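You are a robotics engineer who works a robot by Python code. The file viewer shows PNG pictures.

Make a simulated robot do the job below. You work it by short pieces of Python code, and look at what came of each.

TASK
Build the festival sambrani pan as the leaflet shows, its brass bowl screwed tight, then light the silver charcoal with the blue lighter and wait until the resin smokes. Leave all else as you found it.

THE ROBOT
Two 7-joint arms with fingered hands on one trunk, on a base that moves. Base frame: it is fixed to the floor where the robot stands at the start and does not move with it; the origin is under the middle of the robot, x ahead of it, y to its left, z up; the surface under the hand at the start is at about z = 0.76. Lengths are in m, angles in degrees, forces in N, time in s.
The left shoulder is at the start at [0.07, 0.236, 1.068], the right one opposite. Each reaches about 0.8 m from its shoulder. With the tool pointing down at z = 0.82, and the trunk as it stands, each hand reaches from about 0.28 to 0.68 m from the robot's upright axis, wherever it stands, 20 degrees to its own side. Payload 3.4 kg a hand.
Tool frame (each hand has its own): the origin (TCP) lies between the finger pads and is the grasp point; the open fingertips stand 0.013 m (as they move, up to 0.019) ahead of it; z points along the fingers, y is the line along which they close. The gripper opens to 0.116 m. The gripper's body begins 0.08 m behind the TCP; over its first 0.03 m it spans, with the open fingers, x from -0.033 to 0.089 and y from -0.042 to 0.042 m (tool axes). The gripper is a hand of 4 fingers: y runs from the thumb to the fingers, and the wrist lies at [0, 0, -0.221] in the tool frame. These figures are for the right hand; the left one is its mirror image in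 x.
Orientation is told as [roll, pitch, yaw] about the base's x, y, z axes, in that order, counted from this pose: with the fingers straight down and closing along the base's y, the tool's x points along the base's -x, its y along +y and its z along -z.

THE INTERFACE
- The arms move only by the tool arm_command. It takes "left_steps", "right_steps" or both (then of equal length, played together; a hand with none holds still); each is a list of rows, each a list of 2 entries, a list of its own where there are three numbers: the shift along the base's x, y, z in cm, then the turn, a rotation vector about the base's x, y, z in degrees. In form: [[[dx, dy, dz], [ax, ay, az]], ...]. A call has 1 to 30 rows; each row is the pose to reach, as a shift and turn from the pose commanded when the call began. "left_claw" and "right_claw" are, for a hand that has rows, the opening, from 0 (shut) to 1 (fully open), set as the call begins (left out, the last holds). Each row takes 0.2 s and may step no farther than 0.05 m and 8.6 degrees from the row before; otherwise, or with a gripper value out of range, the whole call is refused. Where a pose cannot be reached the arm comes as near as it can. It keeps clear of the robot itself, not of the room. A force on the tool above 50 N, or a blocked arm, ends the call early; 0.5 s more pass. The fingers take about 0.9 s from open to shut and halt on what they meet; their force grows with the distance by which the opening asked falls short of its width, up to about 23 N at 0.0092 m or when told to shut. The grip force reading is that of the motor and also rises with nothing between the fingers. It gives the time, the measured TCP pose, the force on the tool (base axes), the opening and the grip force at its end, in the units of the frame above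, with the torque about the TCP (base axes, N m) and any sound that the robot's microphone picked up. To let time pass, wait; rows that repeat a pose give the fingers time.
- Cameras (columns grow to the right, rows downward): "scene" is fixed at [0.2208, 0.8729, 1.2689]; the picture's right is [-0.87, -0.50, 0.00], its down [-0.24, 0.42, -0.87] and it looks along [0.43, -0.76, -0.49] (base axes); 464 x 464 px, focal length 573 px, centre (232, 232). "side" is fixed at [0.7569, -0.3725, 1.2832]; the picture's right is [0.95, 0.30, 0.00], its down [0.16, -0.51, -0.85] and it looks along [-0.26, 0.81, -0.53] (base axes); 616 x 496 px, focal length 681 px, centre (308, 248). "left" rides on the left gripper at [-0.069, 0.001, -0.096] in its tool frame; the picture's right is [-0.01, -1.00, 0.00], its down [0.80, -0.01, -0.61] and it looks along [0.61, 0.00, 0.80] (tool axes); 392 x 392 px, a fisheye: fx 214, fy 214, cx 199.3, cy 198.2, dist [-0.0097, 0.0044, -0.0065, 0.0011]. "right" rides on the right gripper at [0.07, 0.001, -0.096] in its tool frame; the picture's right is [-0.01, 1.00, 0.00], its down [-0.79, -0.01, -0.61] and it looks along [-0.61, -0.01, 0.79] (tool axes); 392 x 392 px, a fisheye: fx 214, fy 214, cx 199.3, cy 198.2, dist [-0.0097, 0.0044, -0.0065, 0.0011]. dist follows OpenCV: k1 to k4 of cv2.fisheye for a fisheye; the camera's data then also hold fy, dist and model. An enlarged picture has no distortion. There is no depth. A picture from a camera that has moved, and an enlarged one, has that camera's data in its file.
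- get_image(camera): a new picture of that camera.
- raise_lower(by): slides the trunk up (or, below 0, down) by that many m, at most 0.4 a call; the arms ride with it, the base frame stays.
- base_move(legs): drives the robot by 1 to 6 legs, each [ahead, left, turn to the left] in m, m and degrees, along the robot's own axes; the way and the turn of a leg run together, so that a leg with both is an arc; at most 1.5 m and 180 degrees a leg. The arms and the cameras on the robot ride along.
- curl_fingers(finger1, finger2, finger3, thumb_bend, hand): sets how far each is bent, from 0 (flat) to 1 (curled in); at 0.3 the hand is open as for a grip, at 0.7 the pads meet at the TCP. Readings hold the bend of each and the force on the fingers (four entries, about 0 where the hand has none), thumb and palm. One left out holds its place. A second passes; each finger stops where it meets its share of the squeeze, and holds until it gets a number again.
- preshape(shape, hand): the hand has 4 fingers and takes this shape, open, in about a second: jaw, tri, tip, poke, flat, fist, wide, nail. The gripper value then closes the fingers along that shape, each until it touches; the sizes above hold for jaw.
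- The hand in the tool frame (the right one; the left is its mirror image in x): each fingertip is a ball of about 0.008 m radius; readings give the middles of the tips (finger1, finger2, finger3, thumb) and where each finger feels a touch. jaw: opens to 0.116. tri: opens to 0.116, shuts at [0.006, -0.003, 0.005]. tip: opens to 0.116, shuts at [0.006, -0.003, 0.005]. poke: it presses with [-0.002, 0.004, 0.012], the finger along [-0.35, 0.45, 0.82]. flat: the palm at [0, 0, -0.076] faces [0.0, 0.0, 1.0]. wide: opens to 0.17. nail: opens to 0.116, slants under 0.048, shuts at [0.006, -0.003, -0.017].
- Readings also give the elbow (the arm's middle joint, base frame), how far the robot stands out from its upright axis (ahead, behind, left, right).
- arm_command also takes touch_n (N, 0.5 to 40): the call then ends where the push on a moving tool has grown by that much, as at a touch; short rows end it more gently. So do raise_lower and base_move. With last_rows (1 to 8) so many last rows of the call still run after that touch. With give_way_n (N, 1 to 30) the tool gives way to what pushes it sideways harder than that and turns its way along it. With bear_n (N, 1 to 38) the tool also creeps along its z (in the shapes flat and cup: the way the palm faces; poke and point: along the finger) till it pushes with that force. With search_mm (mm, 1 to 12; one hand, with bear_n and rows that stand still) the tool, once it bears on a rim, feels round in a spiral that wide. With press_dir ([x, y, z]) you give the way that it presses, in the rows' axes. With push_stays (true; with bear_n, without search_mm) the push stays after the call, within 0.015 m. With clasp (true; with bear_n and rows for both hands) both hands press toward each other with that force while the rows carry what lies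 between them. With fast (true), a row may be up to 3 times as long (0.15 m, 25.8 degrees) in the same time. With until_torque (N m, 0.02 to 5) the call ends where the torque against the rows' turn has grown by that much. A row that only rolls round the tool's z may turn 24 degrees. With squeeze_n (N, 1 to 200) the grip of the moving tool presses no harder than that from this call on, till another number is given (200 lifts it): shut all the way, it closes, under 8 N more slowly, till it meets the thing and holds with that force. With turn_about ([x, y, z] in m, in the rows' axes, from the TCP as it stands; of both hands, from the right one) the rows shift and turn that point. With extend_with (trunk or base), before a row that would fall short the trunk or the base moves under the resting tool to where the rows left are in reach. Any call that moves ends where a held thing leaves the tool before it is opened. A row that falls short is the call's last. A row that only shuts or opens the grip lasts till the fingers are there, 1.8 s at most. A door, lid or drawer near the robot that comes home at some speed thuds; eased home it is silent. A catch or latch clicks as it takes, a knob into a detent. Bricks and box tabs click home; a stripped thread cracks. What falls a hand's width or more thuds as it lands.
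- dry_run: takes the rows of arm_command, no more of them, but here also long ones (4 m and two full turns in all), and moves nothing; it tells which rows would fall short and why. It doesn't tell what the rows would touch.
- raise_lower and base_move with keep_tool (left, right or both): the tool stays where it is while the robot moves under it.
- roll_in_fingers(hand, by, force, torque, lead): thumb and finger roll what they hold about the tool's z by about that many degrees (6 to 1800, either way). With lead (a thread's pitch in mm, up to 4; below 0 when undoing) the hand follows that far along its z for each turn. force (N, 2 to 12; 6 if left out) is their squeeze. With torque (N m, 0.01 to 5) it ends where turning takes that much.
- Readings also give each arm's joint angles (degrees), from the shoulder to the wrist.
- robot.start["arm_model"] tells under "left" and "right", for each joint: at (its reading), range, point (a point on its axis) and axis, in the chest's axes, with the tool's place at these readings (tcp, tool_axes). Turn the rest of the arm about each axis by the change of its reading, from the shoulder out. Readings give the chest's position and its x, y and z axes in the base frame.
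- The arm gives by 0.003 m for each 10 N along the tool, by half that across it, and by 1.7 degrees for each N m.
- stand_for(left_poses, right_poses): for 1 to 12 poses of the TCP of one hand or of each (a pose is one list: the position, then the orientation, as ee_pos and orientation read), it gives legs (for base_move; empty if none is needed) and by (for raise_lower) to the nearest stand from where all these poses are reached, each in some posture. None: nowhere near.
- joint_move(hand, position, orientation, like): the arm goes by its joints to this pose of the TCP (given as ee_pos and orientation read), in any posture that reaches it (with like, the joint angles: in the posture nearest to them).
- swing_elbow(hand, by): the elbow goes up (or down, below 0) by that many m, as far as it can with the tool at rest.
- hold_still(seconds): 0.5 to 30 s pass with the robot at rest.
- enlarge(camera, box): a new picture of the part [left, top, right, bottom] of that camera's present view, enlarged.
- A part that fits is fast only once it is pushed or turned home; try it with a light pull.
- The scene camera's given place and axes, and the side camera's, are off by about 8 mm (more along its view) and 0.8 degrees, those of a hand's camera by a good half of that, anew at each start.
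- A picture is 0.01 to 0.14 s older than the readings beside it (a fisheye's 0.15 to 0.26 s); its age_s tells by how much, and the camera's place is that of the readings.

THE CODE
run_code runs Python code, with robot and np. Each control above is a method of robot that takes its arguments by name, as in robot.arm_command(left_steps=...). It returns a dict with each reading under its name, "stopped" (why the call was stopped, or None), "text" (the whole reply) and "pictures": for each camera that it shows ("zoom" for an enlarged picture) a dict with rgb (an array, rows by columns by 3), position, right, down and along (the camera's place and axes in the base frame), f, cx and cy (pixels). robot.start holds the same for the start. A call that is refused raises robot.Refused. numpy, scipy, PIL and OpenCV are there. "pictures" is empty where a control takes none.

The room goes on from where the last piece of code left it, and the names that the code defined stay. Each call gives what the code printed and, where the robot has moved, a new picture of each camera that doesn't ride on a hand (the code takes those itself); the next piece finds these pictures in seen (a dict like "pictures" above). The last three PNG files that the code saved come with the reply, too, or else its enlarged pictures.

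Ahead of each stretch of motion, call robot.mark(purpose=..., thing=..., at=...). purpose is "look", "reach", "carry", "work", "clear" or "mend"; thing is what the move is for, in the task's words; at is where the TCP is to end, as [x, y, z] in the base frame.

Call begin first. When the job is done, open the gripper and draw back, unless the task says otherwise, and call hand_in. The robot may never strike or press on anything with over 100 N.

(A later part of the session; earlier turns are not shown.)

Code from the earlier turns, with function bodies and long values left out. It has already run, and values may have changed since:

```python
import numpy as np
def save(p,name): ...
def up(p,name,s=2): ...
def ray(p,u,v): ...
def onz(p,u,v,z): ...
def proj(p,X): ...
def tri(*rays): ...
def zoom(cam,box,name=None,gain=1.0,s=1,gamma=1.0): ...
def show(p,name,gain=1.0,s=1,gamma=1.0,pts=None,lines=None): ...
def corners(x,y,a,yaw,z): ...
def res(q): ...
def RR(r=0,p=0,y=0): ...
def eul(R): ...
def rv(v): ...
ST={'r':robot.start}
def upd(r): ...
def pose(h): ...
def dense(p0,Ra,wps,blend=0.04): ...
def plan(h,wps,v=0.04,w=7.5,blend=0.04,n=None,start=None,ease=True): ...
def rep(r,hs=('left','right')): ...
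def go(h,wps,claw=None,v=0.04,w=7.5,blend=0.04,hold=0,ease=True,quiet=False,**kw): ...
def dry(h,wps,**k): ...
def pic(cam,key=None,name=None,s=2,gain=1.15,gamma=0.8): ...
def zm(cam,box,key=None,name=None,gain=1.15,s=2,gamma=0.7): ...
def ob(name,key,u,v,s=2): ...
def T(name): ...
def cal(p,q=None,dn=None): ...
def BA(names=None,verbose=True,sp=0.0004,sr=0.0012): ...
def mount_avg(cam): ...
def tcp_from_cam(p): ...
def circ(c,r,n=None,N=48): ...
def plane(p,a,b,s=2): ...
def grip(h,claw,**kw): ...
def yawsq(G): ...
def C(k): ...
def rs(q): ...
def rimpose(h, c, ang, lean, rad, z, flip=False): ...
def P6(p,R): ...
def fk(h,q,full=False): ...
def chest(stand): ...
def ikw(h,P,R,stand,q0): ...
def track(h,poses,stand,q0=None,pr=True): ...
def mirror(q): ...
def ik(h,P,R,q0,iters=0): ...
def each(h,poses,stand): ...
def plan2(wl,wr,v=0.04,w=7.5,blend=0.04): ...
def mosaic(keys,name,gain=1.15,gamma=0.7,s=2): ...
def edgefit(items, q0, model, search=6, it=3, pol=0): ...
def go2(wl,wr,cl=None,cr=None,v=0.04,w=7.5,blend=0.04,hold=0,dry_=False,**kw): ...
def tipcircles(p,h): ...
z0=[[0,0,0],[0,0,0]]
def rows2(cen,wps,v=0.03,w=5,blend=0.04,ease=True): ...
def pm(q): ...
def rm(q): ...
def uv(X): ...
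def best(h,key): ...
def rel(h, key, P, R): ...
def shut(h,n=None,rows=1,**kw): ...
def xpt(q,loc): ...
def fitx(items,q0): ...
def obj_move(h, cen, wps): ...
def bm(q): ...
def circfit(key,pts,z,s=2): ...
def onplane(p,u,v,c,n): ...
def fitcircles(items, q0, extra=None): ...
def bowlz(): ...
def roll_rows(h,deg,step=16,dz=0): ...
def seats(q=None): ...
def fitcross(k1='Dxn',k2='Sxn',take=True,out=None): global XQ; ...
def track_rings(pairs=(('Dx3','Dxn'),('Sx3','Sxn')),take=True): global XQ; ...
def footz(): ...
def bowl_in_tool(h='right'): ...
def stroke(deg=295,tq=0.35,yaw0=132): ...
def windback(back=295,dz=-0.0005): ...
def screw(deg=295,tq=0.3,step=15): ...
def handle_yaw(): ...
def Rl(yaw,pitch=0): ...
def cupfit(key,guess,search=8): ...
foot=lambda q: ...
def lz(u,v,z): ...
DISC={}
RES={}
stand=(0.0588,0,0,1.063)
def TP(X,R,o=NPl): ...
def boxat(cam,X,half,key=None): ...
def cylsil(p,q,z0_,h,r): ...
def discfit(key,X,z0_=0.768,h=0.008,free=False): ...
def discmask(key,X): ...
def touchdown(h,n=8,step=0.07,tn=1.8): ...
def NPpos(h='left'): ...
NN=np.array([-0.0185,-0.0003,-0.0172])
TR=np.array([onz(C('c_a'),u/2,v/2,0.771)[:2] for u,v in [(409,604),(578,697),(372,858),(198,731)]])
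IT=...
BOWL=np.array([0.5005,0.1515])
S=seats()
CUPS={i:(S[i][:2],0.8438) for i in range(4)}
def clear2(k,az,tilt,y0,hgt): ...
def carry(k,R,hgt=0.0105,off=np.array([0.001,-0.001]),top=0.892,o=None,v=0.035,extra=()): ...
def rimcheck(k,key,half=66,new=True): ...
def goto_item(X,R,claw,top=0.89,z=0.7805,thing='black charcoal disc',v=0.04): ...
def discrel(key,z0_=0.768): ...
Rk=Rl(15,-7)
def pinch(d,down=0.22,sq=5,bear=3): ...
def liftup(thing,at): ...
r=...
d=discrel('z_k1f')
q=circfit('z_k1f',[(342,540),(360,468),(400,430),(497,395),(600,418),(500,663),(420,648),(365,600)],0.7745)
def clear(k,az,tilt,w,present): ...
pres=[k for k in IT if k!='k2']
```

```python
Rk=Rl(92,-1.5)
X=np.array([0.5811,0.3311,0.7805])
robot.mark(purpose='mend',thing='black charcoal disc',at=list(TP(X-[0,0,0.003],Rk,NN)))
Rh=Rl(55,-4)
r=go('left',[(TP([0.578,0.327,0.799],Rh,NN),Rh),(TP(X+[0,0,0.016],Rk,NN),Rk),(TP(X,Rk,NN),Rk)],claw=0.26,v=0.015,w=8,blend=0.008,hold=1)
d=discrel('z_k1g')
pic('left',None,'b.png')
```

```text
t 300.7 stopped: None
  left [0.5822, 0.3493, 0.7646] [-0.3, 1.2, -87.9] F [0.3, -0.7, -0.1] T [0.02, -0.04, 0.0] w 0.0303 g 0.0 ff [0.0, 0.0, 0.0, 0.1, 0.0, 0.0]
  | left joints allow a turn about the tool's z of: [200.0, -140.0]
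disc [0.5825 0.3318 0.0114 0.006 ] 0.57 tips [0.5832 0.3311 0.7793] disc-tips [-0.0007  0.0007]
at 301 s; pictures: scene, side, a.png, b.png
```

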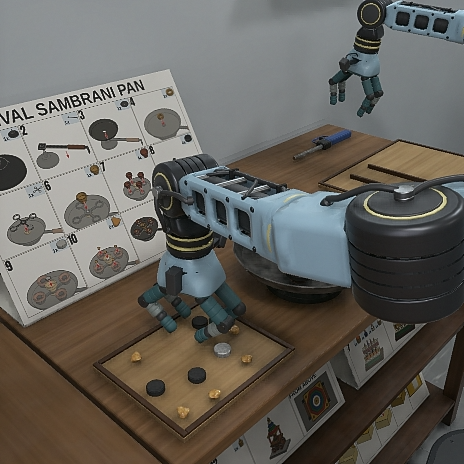

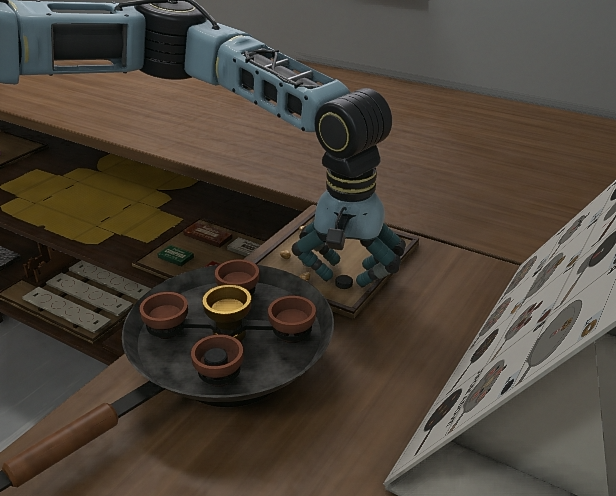

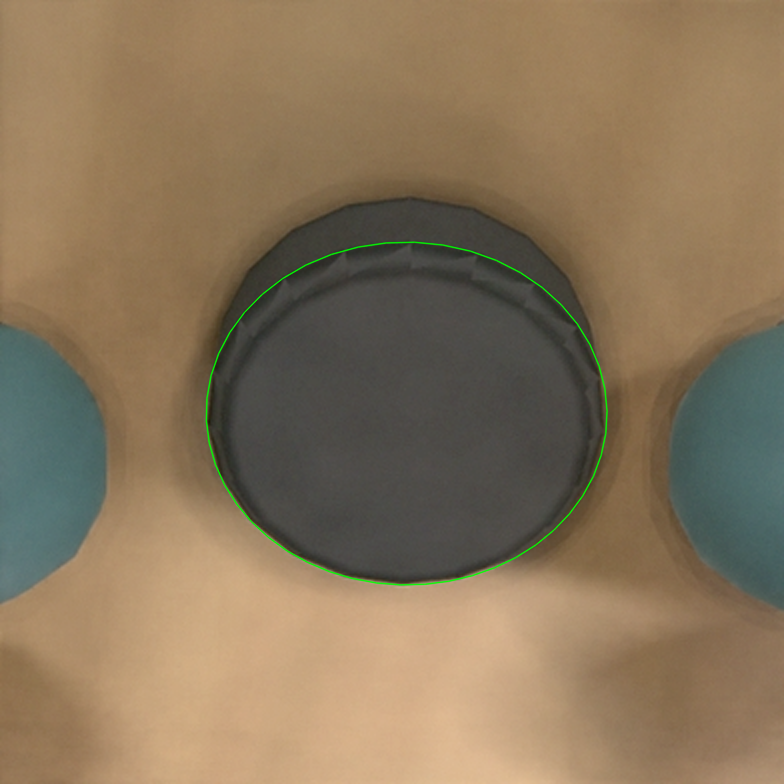

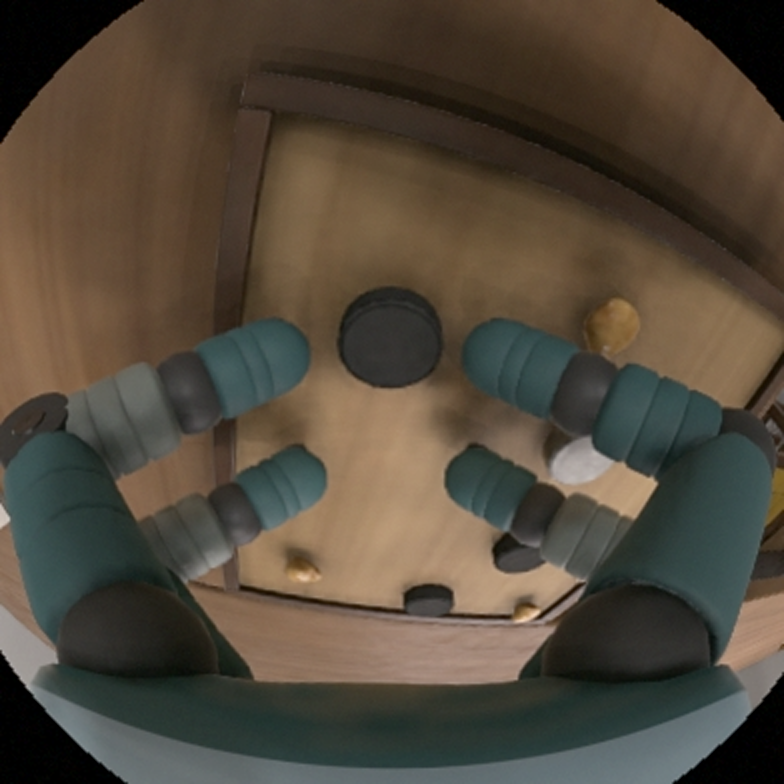

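```python
r=pinch(d+[-0.0003,0],down=0.25,sq=5,bear=6)
zm('left',[143,122,243,222],'z_h','b.png',gain=1.4)
zm('side',boxat('side',[0.581,0.331,0.775],25),None,'c.png',s=1.5)
```

```text
t 302.0 stopped: None
  left [0.5816, 0.3501, 0.7596] [0.0, 1.1, -88.0] F [-0.3, 0.5, 9.0] T [-0.16, 0.02, -0.04] w 0.0308 g 0.1 ff [2.3, 1.5, 0.2, 0.0, 4.9, 0.0]
  | left joints allow a turn about the tool's z of: [200.0, -140.0]
t 304.0 stopped: None
  left [0.5811, 0.3501, 0.7589] [0.0, 1.1, -88.0] F [-0.2, 0.0, 4.9] T [-0.1, -0.03, 0.02] w 0.013 g 5.7 ff [6.0, 0.0, 0.0, 0.0, 5.2, 0.0]
  | left joints allow a turn about the tool's z of: [200.0, -140.0]
[[-0.0195, 0.0181, -0.0192], [0.0184, 0.0068, -0.0192], [0.0187, -0.0053, -0.0195], [-0.0179, -0.0161, -0.0194]] [[-0.0216, 0.0144, -0.0141], None, None, [-0.0191, -0.0112, -0.0152]] [0.5828 0.3311 0.7778]
at 304 s; pictures: scene, side, b.png, c.png
```

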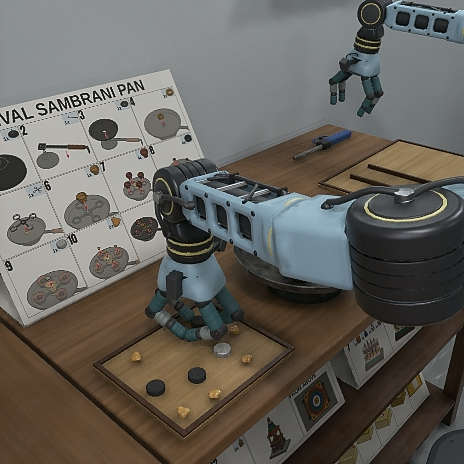

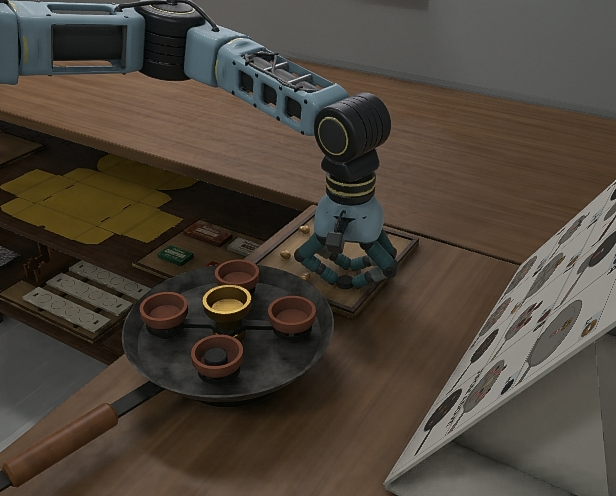

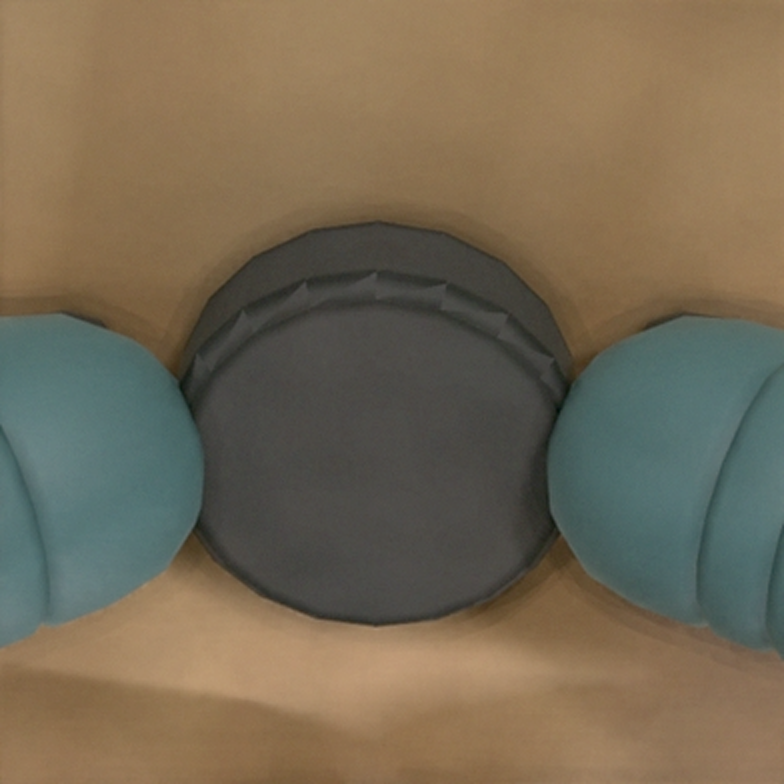

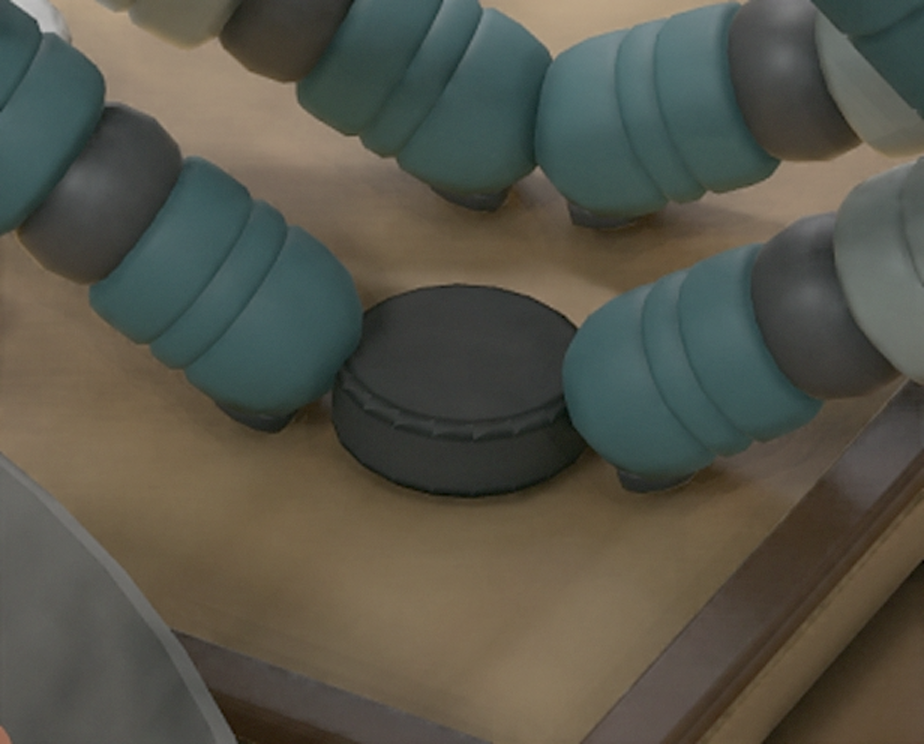

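```python
Rc=Rl(85,-1.5)
robot.mark(purpose='carry',thing='black charcoal disc',at=list(TP([*S[1][:2],0.853],Rc,NN)))
r=upd(robot.arm_command(left_steps=[[[0,0,0.4],[0,0,0]],[[0,0,0.9],[0,0,0]],[[0,0,1.2],[0,0,0]]]));rep(r,('left',));print(r['left_fingertips'],r.get('left_touch'))
zm('left',[143,122,243,222],'z_h1','a.png',gain=1.4)
zm('side',boxat('side',[0.581,0.331,0.781],25),None,'c.png',s=1.5)
zm('left',[143,122,243,222],'z_h2','b.png',gain=1.4)
```

```text
t 305.2 stopped: None
  left [0.5812, 0.3516, 0.7672] [-0.2, 1.3, -87.9] F [-0.2, 0.0, -0.2] T [0.0, 0.03, 0.01] w 0.0127 g 4.3 ff [2.8, 0.0, 0.0, 0.0, 2.9, 0.0]
  | left joints allow a turn about the tool's z of: [200.0, -140.0]
[[-0.0191, 0.0185, -0.0178], [0.0184, 0.0068, -0.0192], [0.0187, -0.0053, -0.0195], [-0.0185, -0.0163, -0.0172]] [[-0.0172, 0.0118, -0.0162], None, None, [-0.0193, -0.0099, -0.0172]]
at 305 s; pictures: scene, side, a.png, c.png, b.png
```

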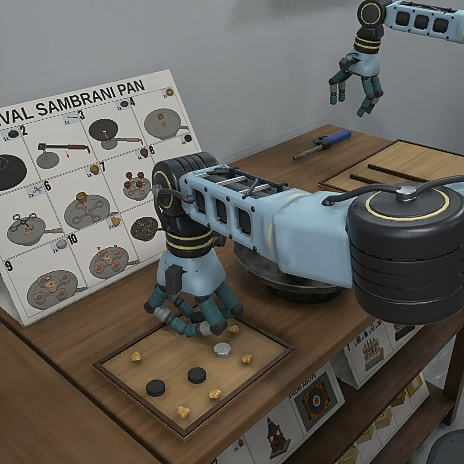

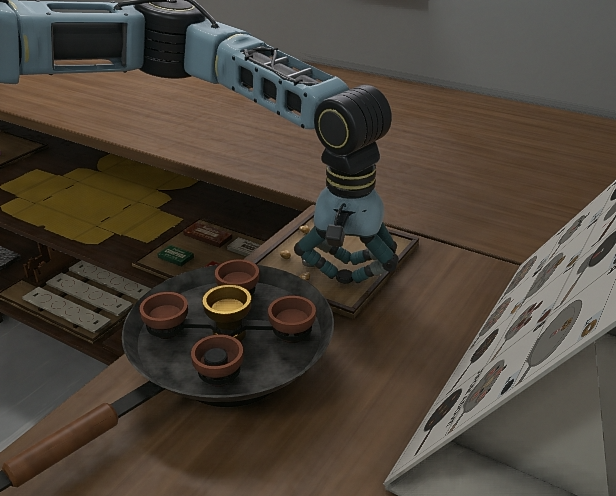

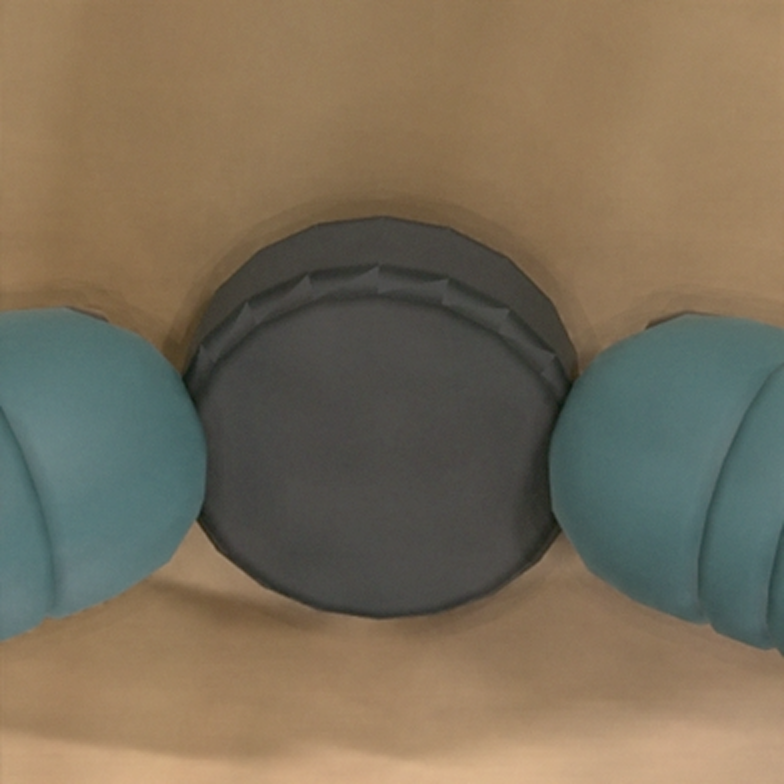

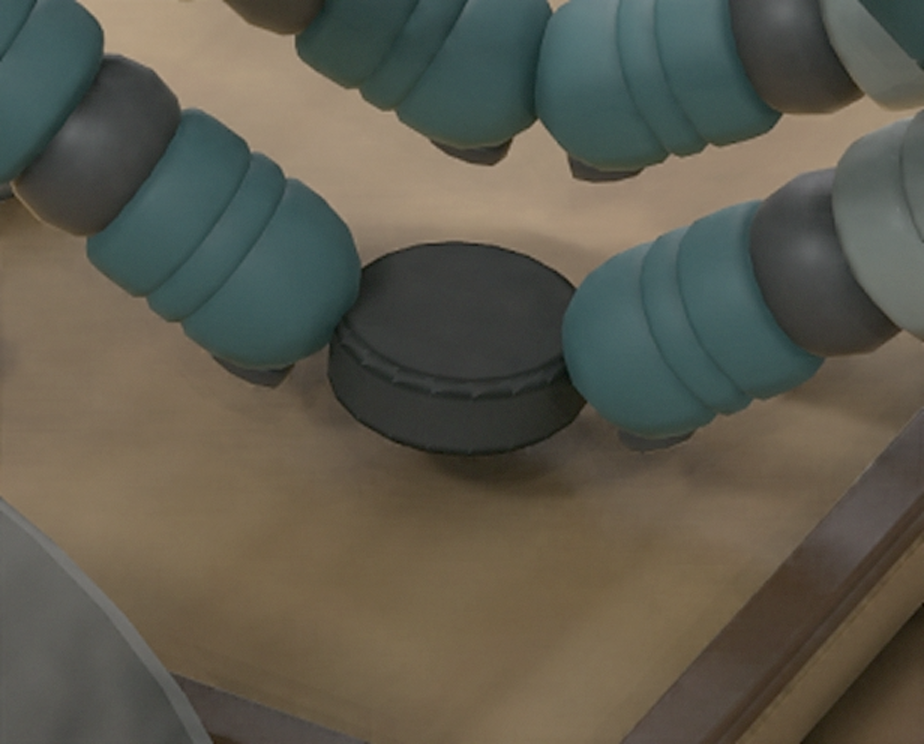

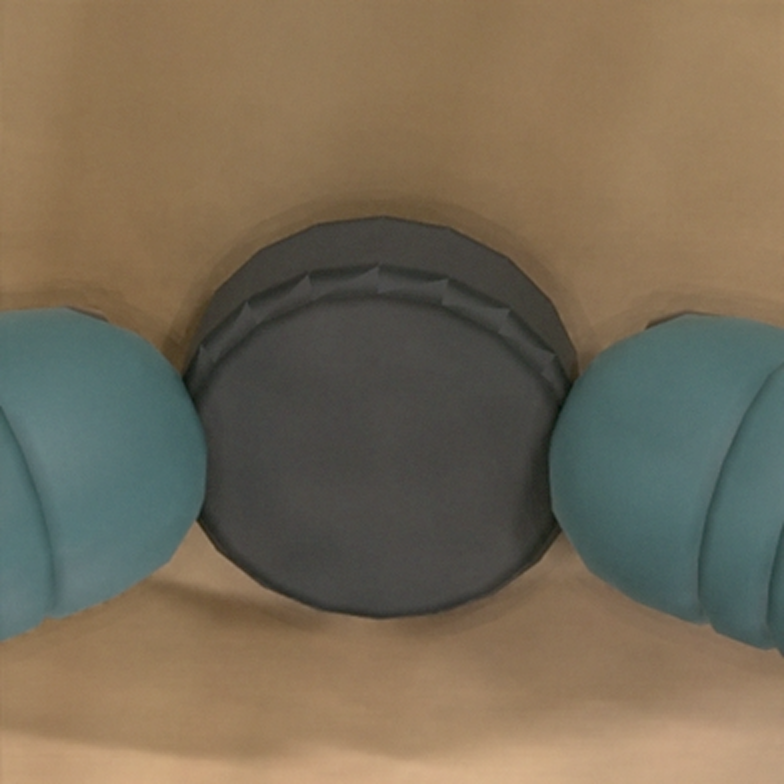

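```python
r=carry(1,Rc,hgt=0.0108,off=np.array([0.0,-0.0005]),top=0.885,v=0.03);print(r.get('left_touch'))
d=rimcheck(1,'z_c1')
```

```text
t 307.7 stopped: None
  left [0.4839, 0.235, 0.8378] [0.0, 1.4, -95.0] F [-0.3, 1.0, -1.0] T [0.0, 0.01, -0.01] w 0.0115 g 4.9 ff [3.3, 0.1, 0.1, 0.0, 3.3, 0.1]
  | left joints allow a turn about the tool's z of: [220.0, -120.0]
[[-0.0192, 0.0119, -0.015], None, None, [-0.0194, -0.0099, -0.016]]
rim [0.4841 0.2156 0.8429] 65 0.25 tips-rim [-0.002  -0.0013  0.0116]
at 308 s; pictures: scene, side, a.png
```

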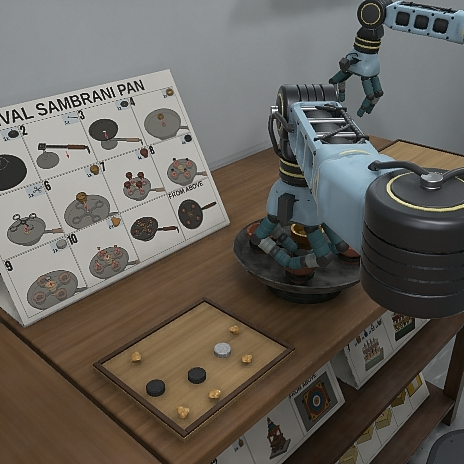

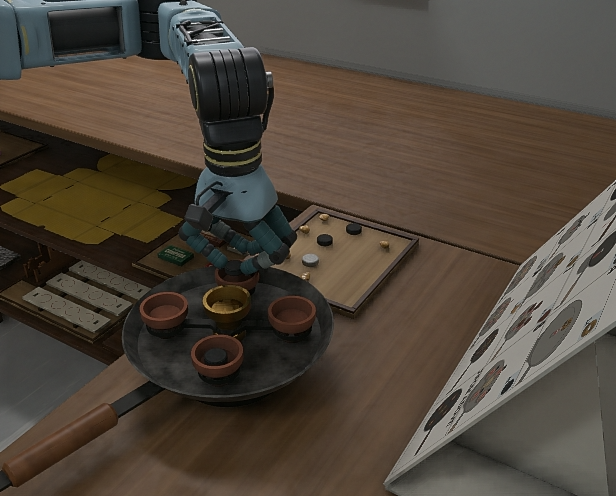

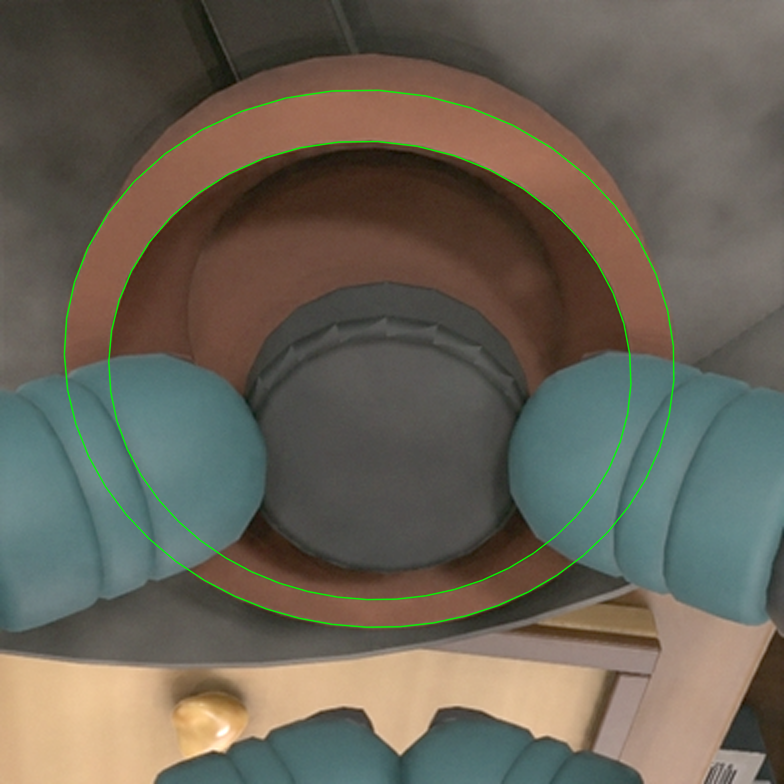

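```python
def letin(d,k,claw=0.235,hgt=0.0102,thing='black charcoal disc',key=None):
    if np.linalg.norm([d[0],d[1],d[2]-hgt])>0.0012:
        r=upd(robot.arm_command(left_steps=[[[-d[0]*100,-d[1]*100,(hgt-d[2])*100],[0,0,0]]]));rep(r,('left',))
    robot.mark(purpose='clear',thing=thing,at=list(pose('left')[0]+[0,0,0.035]))
    r=grip('left',claw)
    zm('left',boxat('left',[*CUPS[k][0],CUPS[k][1]],66),key,'b.png',gain=1.4)
letin(d*[0.8,0.6,1],1)
Rk=Rl(79,-1.5)
r=goto_item(IT['k4'][0]+[0.001,0.0],Rk,0.26)
d=discrel('z_k4')
pic('left',None,'c.png')
```

```text
t 308.2 stopped: None
  left [0.4858, 0.2349, 0.8365] [0.0, 1.4, -95.0] F [-0.1, -0.4, -0.1] T [-0.01, -0.01, 0.02] w 0.0115 g 4.9 ff [3.1, 0.1, 0.0, 0.1, 3.2, 0.0]
  | left joints allow a turn about the tool's z of: [220.0, -120.0]
t 309.3 stopped: None
  left [0.4858, 0.2349, 0.8366] [0.0, 1.4, -95.0] F [-0.7, 0.5, 0.3] T [-0.04, 0.05, 0.02] w 0.0272 g 0.1 ff [0.0, 0.0, 0.0, 0.1, 0.3, 0.0]
  | left joints allow a turn about the tool's z of: [220.0, -120.0]
  tips [[-0.0194, 0.0222, -0.018], [0.0186, 0.0211, -0.0177], [0.0192, -0.0209, -0.0169], [-0.0179, -0.0218, -0.0164]]
t 312.5 stopped: None
  left [0.5635, 0.4837, 0.7628] [-0.1, 1.8, -100.7] F [0.2, 0.0, 0.2] T [0.04, 0.01, 0.01] w 0.0298 g 0.0 ff [0.1, 0.1, 0.1, 0.0, 0.1, 0.0]
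  | left joints allow a turn about the tool's z of: [160.0, -170.0]
disc [0.5611 0.4641 0.0118 0.006 ] 0.59 tips [0.5609 0.4638 0.7797] disc-tips [0.0002 0.0004]
at 313 s; pictures: scene, side, b.png, a.png, c.png
```

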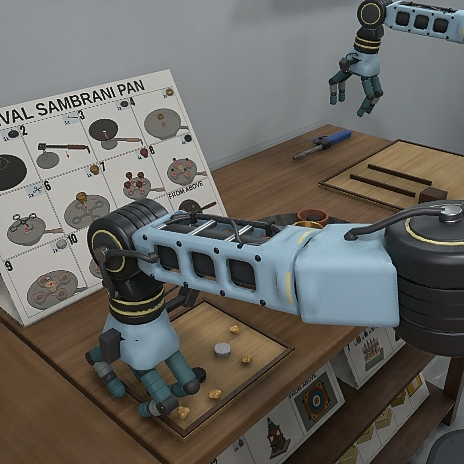

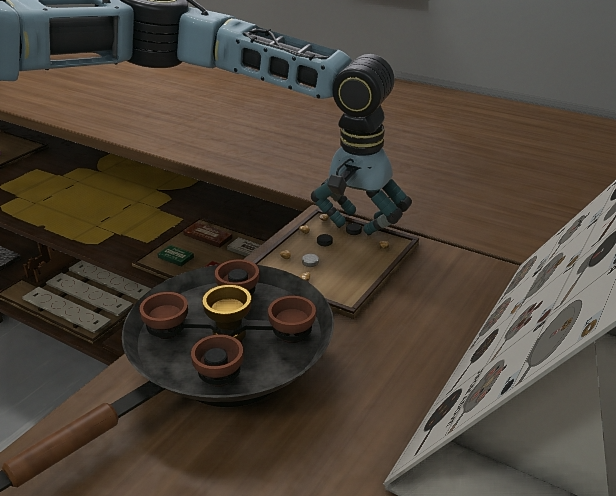

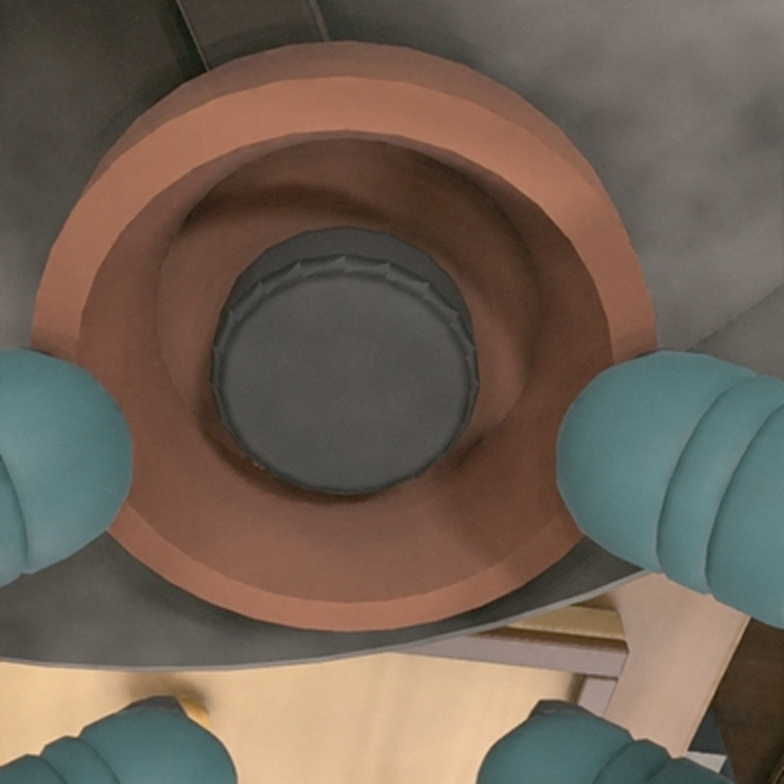

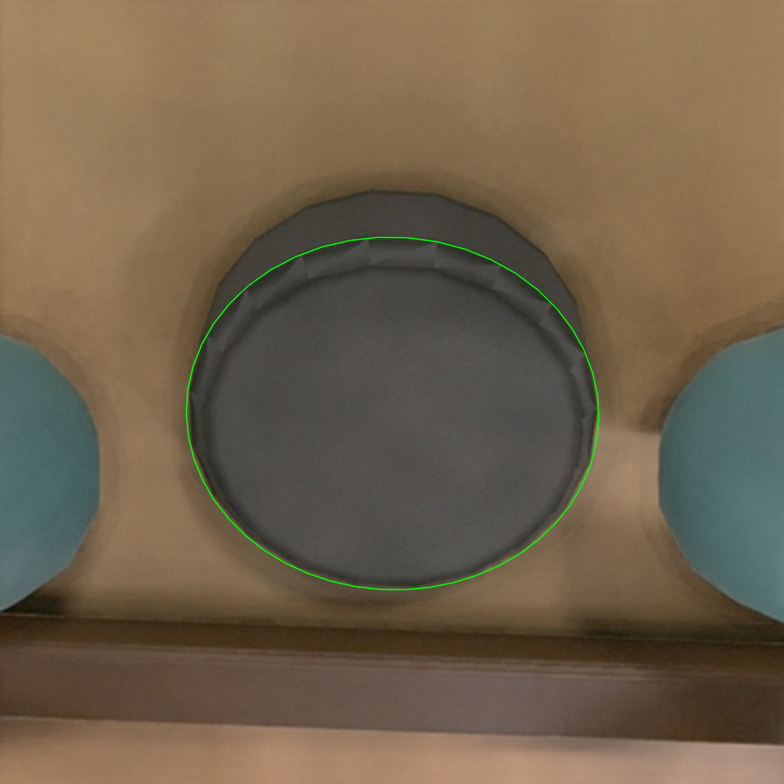

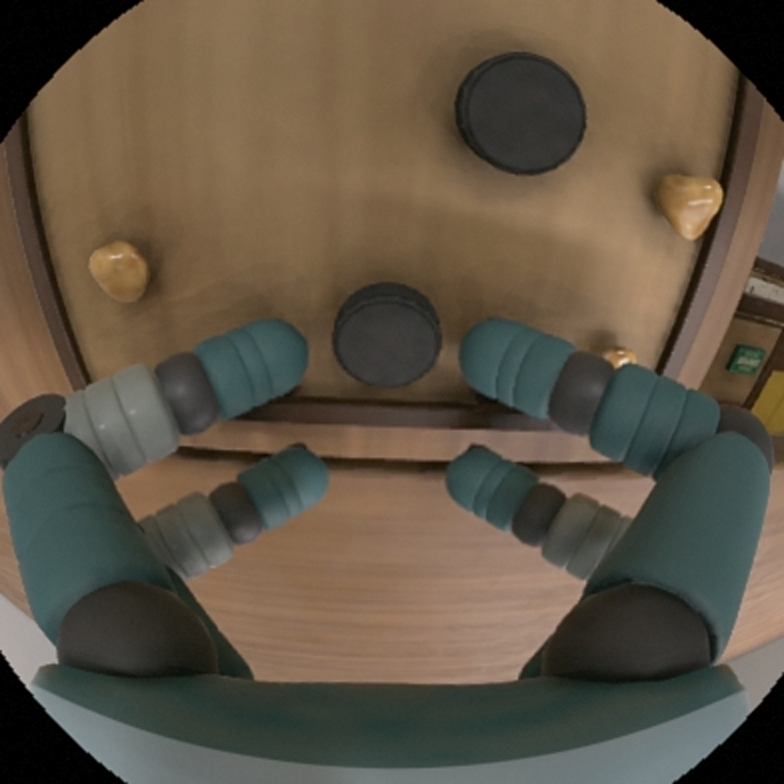

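```python
r=pinch(d*0+[0,-0.0003],down=0.18,sq=5,bear=6)
Rc=Rl(62,-1.5)
ff=r['left_finger forces']
def lift1(thing,at):
    robot.mark(purpose='carry',thing=thing,at=list(at))
    r=upd(robot.arm_command(left_steps=[[[0,0,0.4],[0,0,0]],[[0,0,0.9],[0,0,0]],[[0,0,1.2],[0,0,0]]]));rep(r,('left',));print(r['left_fingertips'],r.get('left_touch'))
    return r
if min(ff[0],ff[4])>3.6:
    r=lift1('black charcoal disc',TP([*S[0][:2],0.853],Rc,NN))
zm('left',[143,122,243,222],'z_h1','a.png',gain=1.4)
zm('side',boxat('side',[0.561,0.464,0.781],25),None,'c.png',s=1.5)
```

```text
t 313.5 stopped: None
  left [0.5637, 0.4823, 0.7592] [0.1, 1.6, -100.7] F [-0.4, 2.3, 7.4] T [-0.16, 0.06, -0.02] w 0.0304 g 0.1 ff [2.8, 0.1, 0.0, 0.0, 4.7, 0.0]
  | left joints allow a turn about the tool's z of: [160.0, -170.0]
t 315.5 stopped: None
  left [0.5644, 0.4821, 0.7591] [0.0, 1.5, -100.8] F [0.1, 0.1, 4.9] T [-0.08, 0.04, 0.03] w 0.0133 g 4.7 ff [6.5, 0.0, 0.1, 0.0, 5.6, 0.0]
  | left joints allow a turn about the tool's z of: [160.0, -170.0]
[[-0.0194, 0.0182, -0.0184], [0.0197, 0.0061, -0.0182], [0.019, -0.0071, -0.0191], [-0.018, -0.0169, -0.019]] [[-0.0196, 0.0135, -0.0141], None, None, [-0.0183, -0.0124, -0.0148]] [0.5614 0.4631 0.7773]
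t 316.6 stopped: None
  left [0.5648, 0.4833, 0.7693] [0.0, 1.6, -100.8] F [-0.3, 0.0, 0.5] T [0.0, -0.02, -0.03] w 0.0123 g 5.1 ff [3.2, 0.0, 0.0, 0.0, 3.3, 0.0]
  | left joints allow a turn about the tool's z of: [160.0, -170.0]
[[-0.0193, 0.0173, -0.0179], [0.0197, 0.0061, -0.0182], [0.019, -0.0071, -0.0191], [-0.0182, -0.0159, -0.0186]] [[-0.0179, 0.0114, -0.016], None, None, [-0.0199, -0.0099, -0.0168]]
at 317 s; pictures: scene, side, a.png, c.png
```

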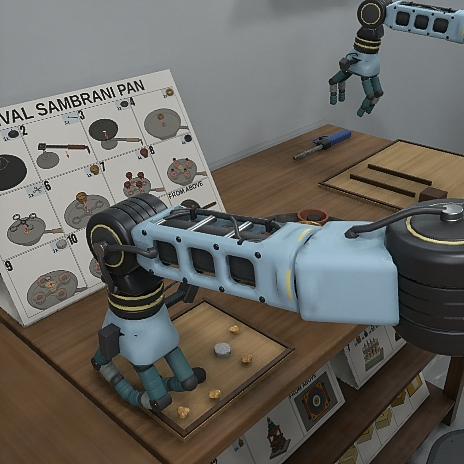

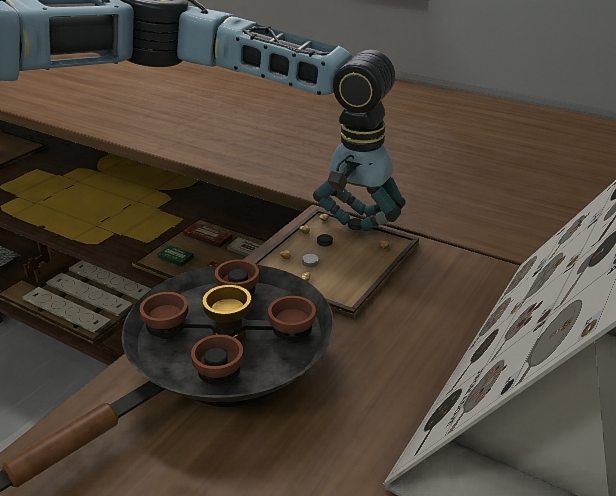

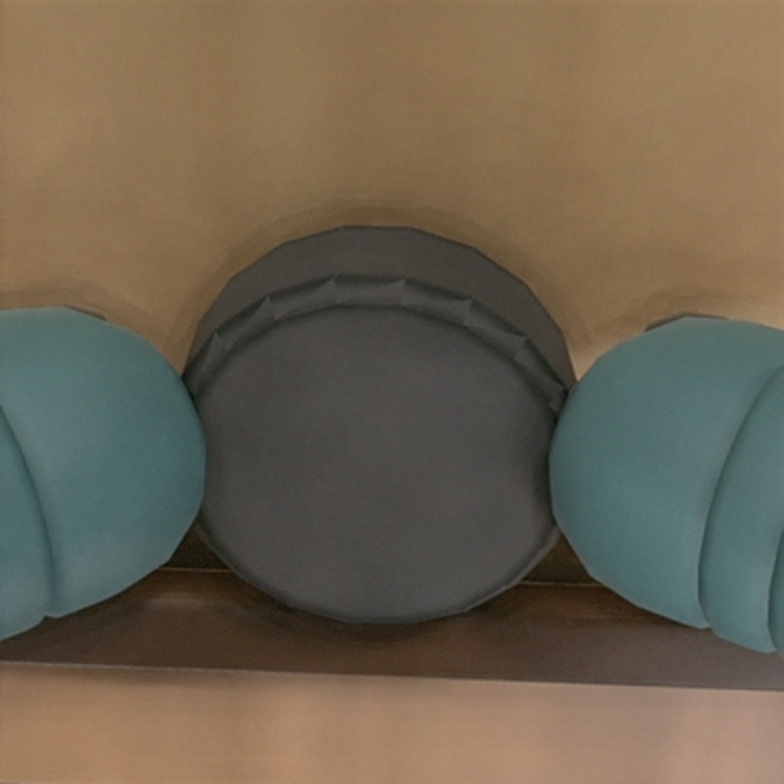

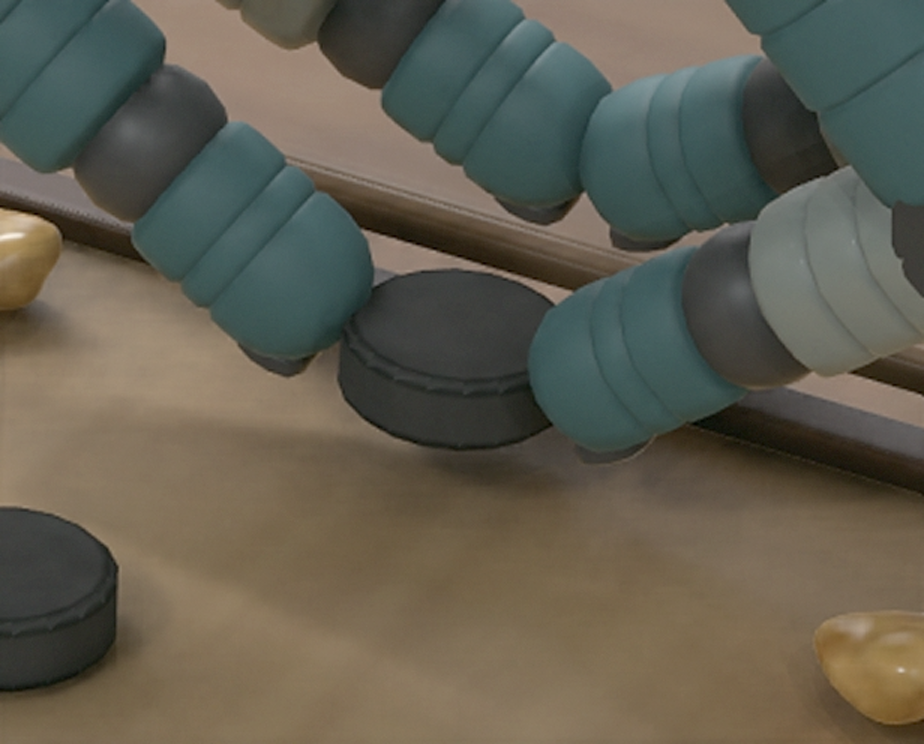

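```python
r=carry(0,Rc,hgt=0.0105,off=np.array([0.0012,-0.0008]),top=0.882,v=0.035);print(r.get('left_touch'))
if r['stopped'] is None:
    d=rimcheck(0,'z_c0')
    if np.linalg.norm(d[:2])<0.004 and 0.008<d[2]<0.014:
        letin(d*[0.7,0.7,1],0)
        Rk=Rl(-22,-1.5)
        r=goto_item(IT['k3'][0]+[0.0,0.0],Rk,0.26)
        d=discrel('z_k3')
        pic('left',None,'c.png')
```

```text
t 319.9 stopped: stopped in row 13 (left hand): the held thing left the tool; the commanded pose is now the measured one
  left [0.5755, 0.1835, 0.8349] [0.1, 1.5, -117.9] F [-0.4, 0.4, -0.6] T [-0.01, -0.02, -0.01] w 0.0001 g 0.1 ff [0.1, 0.0, 0.0, 0.1, 0.1, 0.1]
  | left joints allow a turn about the tool's z of: [190.0, -150.0]
  | stopped in row 13 (left hand): the held thing left the tool; the commanded pose is now the measured one
None
at 320 s; pictures: scene, side
```

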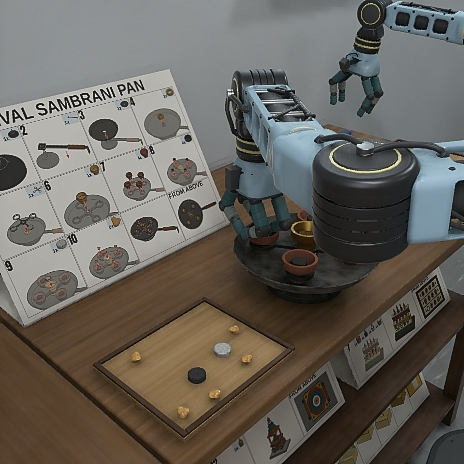

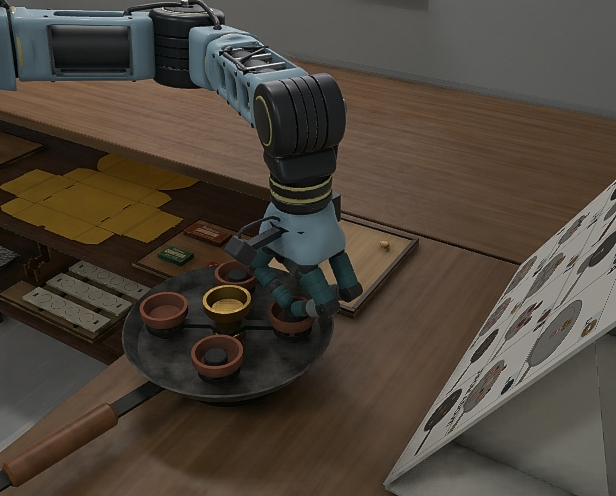

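```python
print(r['text'][:400])
pic('left','l_x','a.png')
zm('side',boxat('side',[*S[0][:2],0.84],50),None,'b.png',s=1.5)
zm('scene',boxat('scene',[*S[0][:2],0.84],45),None,'c.png',s=1.5)
```

```text
time_s: 319.9
left_ee_pos: [0.5755, 0.1835, 0.8349]
left_orientation: [0.1, 1.5, -117.9]
left_ft_force: [-0.4, 0.4, -0.6]
left_torque: [-0.01, -0.02, -0.01]
left_gripper_width: 0.0001
left_gripper_force: 0.1
left_shape: nail
left_bend: [0.74, 0.76, 0.76, 0.5]
left_finger forces: [0.1, 0.0, 0.0, 0.1, 0.1, 0.1]
left_fingertips: [[-0.0186, 0.0103, -0.0181], [0.0199, 0.0064, -0.0161], [0.0187, -0.0058
at 320 s; pictures: a.png, b.png, c.png
```

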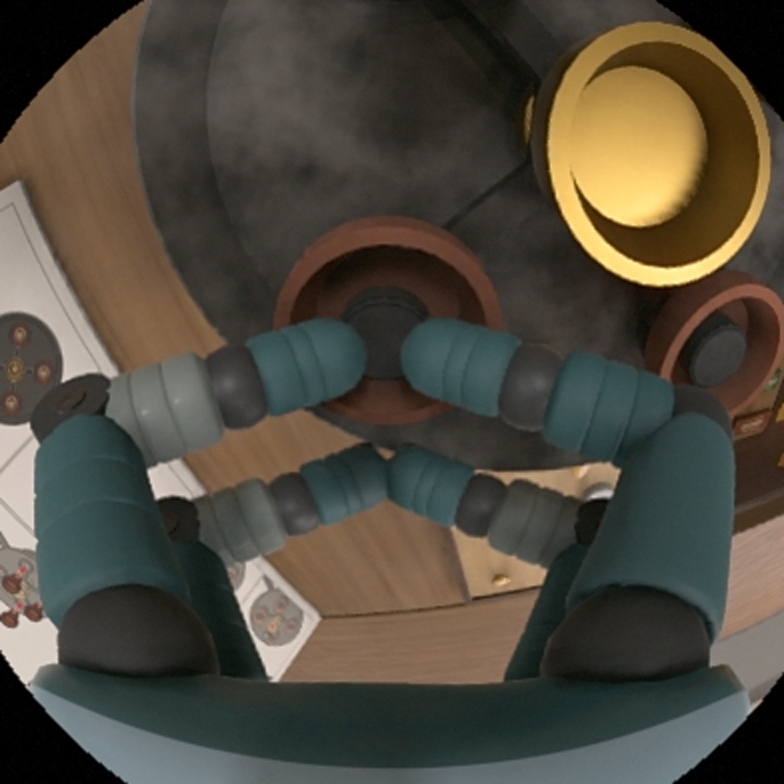

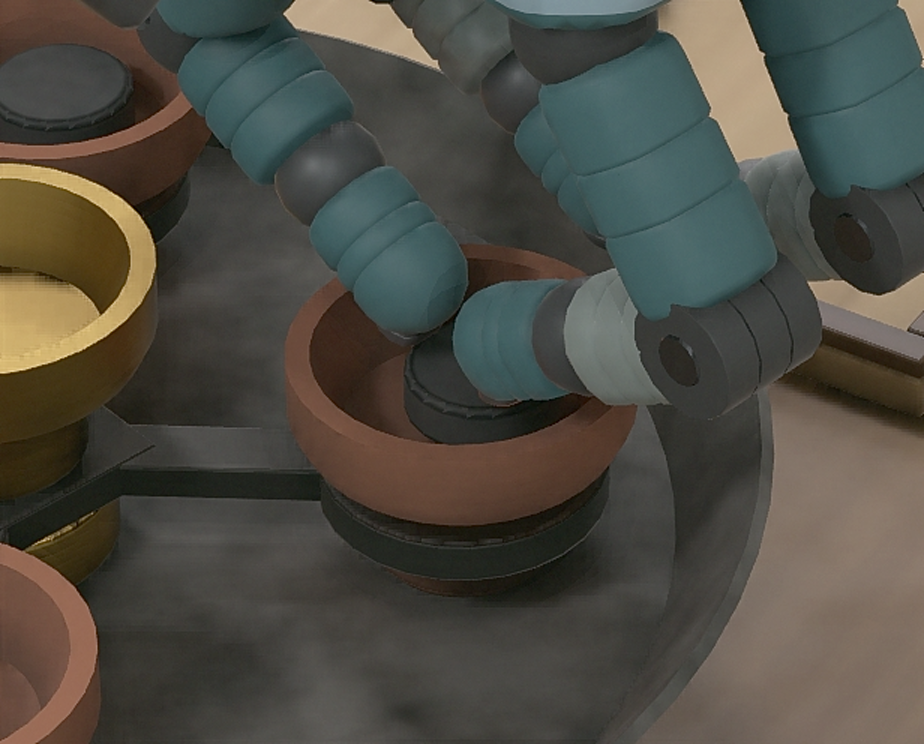

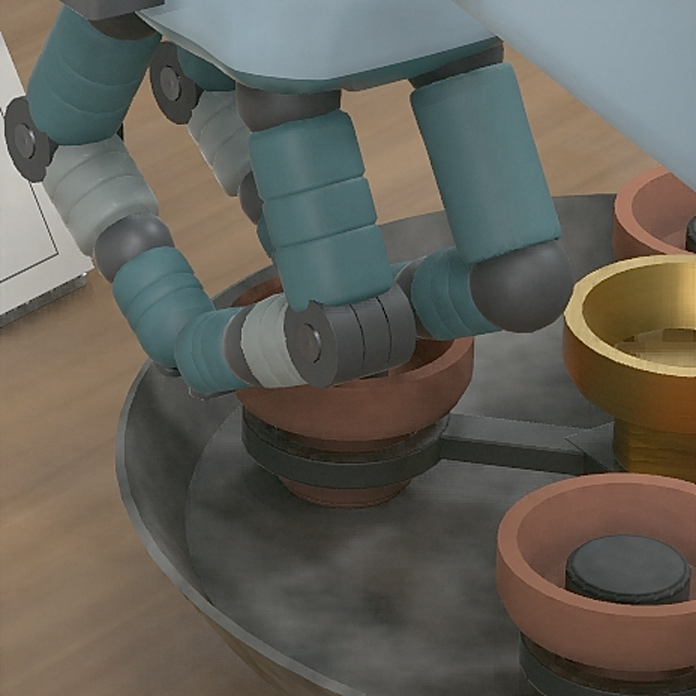

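```python
Rk=Rl(-22,-1.5)
robot.mark(purpose='clear',thing='black charcoal disc',at=list(pose('left')[0]+[0,0,0.035]))
p,Ra=pose('left')
X=np.array([*IT['k3'][0],0.7805]);n0=p+Ra@NN
robot.mark(purpose='reach',thing='black charcoal disc',at=list(TP(X-[0,0,0.003],Rk,NN)))
Rm=Rl(-10,-1.5);Rm0=Rl(55,-1.5)
r=go('left',[(p+[0,0,0.02],Ra),(TP(n0+[0,0.015,0.038],Rm0,NN),Rm0),(TP([0.535,0.37,0.875],Rm,NN),Rm),(TP(X+[0,0,0.03],Rk,NN),Rk),(TP(X,Rk,NN),Rk)],claw=0.26,blend=0.02,hold=1,w=8,squeeze_n=10)
d=discrel('z_k3')
zm('side',boxat('side',[*BOWL,0.84],100),None,'b.png',s=1.5)
pic('left',None,'c.png')
```

```text
t 323.3 stopped: None
  left [0.5451, 0.4151, 0.7634] [0.1, 1.4, 158.0] F [0.4, -0.3, -0.3] T [0.01, 0.03, 0.0] w 0.0303 g 0.0 ff [0.0, 0.0, 0.1, 0.0, 0.0, 0.0]
  | left joints allow a turn about the tool's z of: [70.0, -260.0]
disc [0.527  0.4226 0.0114 0.006 ] 0.4 tips [0.5275 0.4228 0.7806] disc-tips [-0.0006 -0.0001]
at 323 s; pictures: scene, side, a.png, b.png, c.png
```

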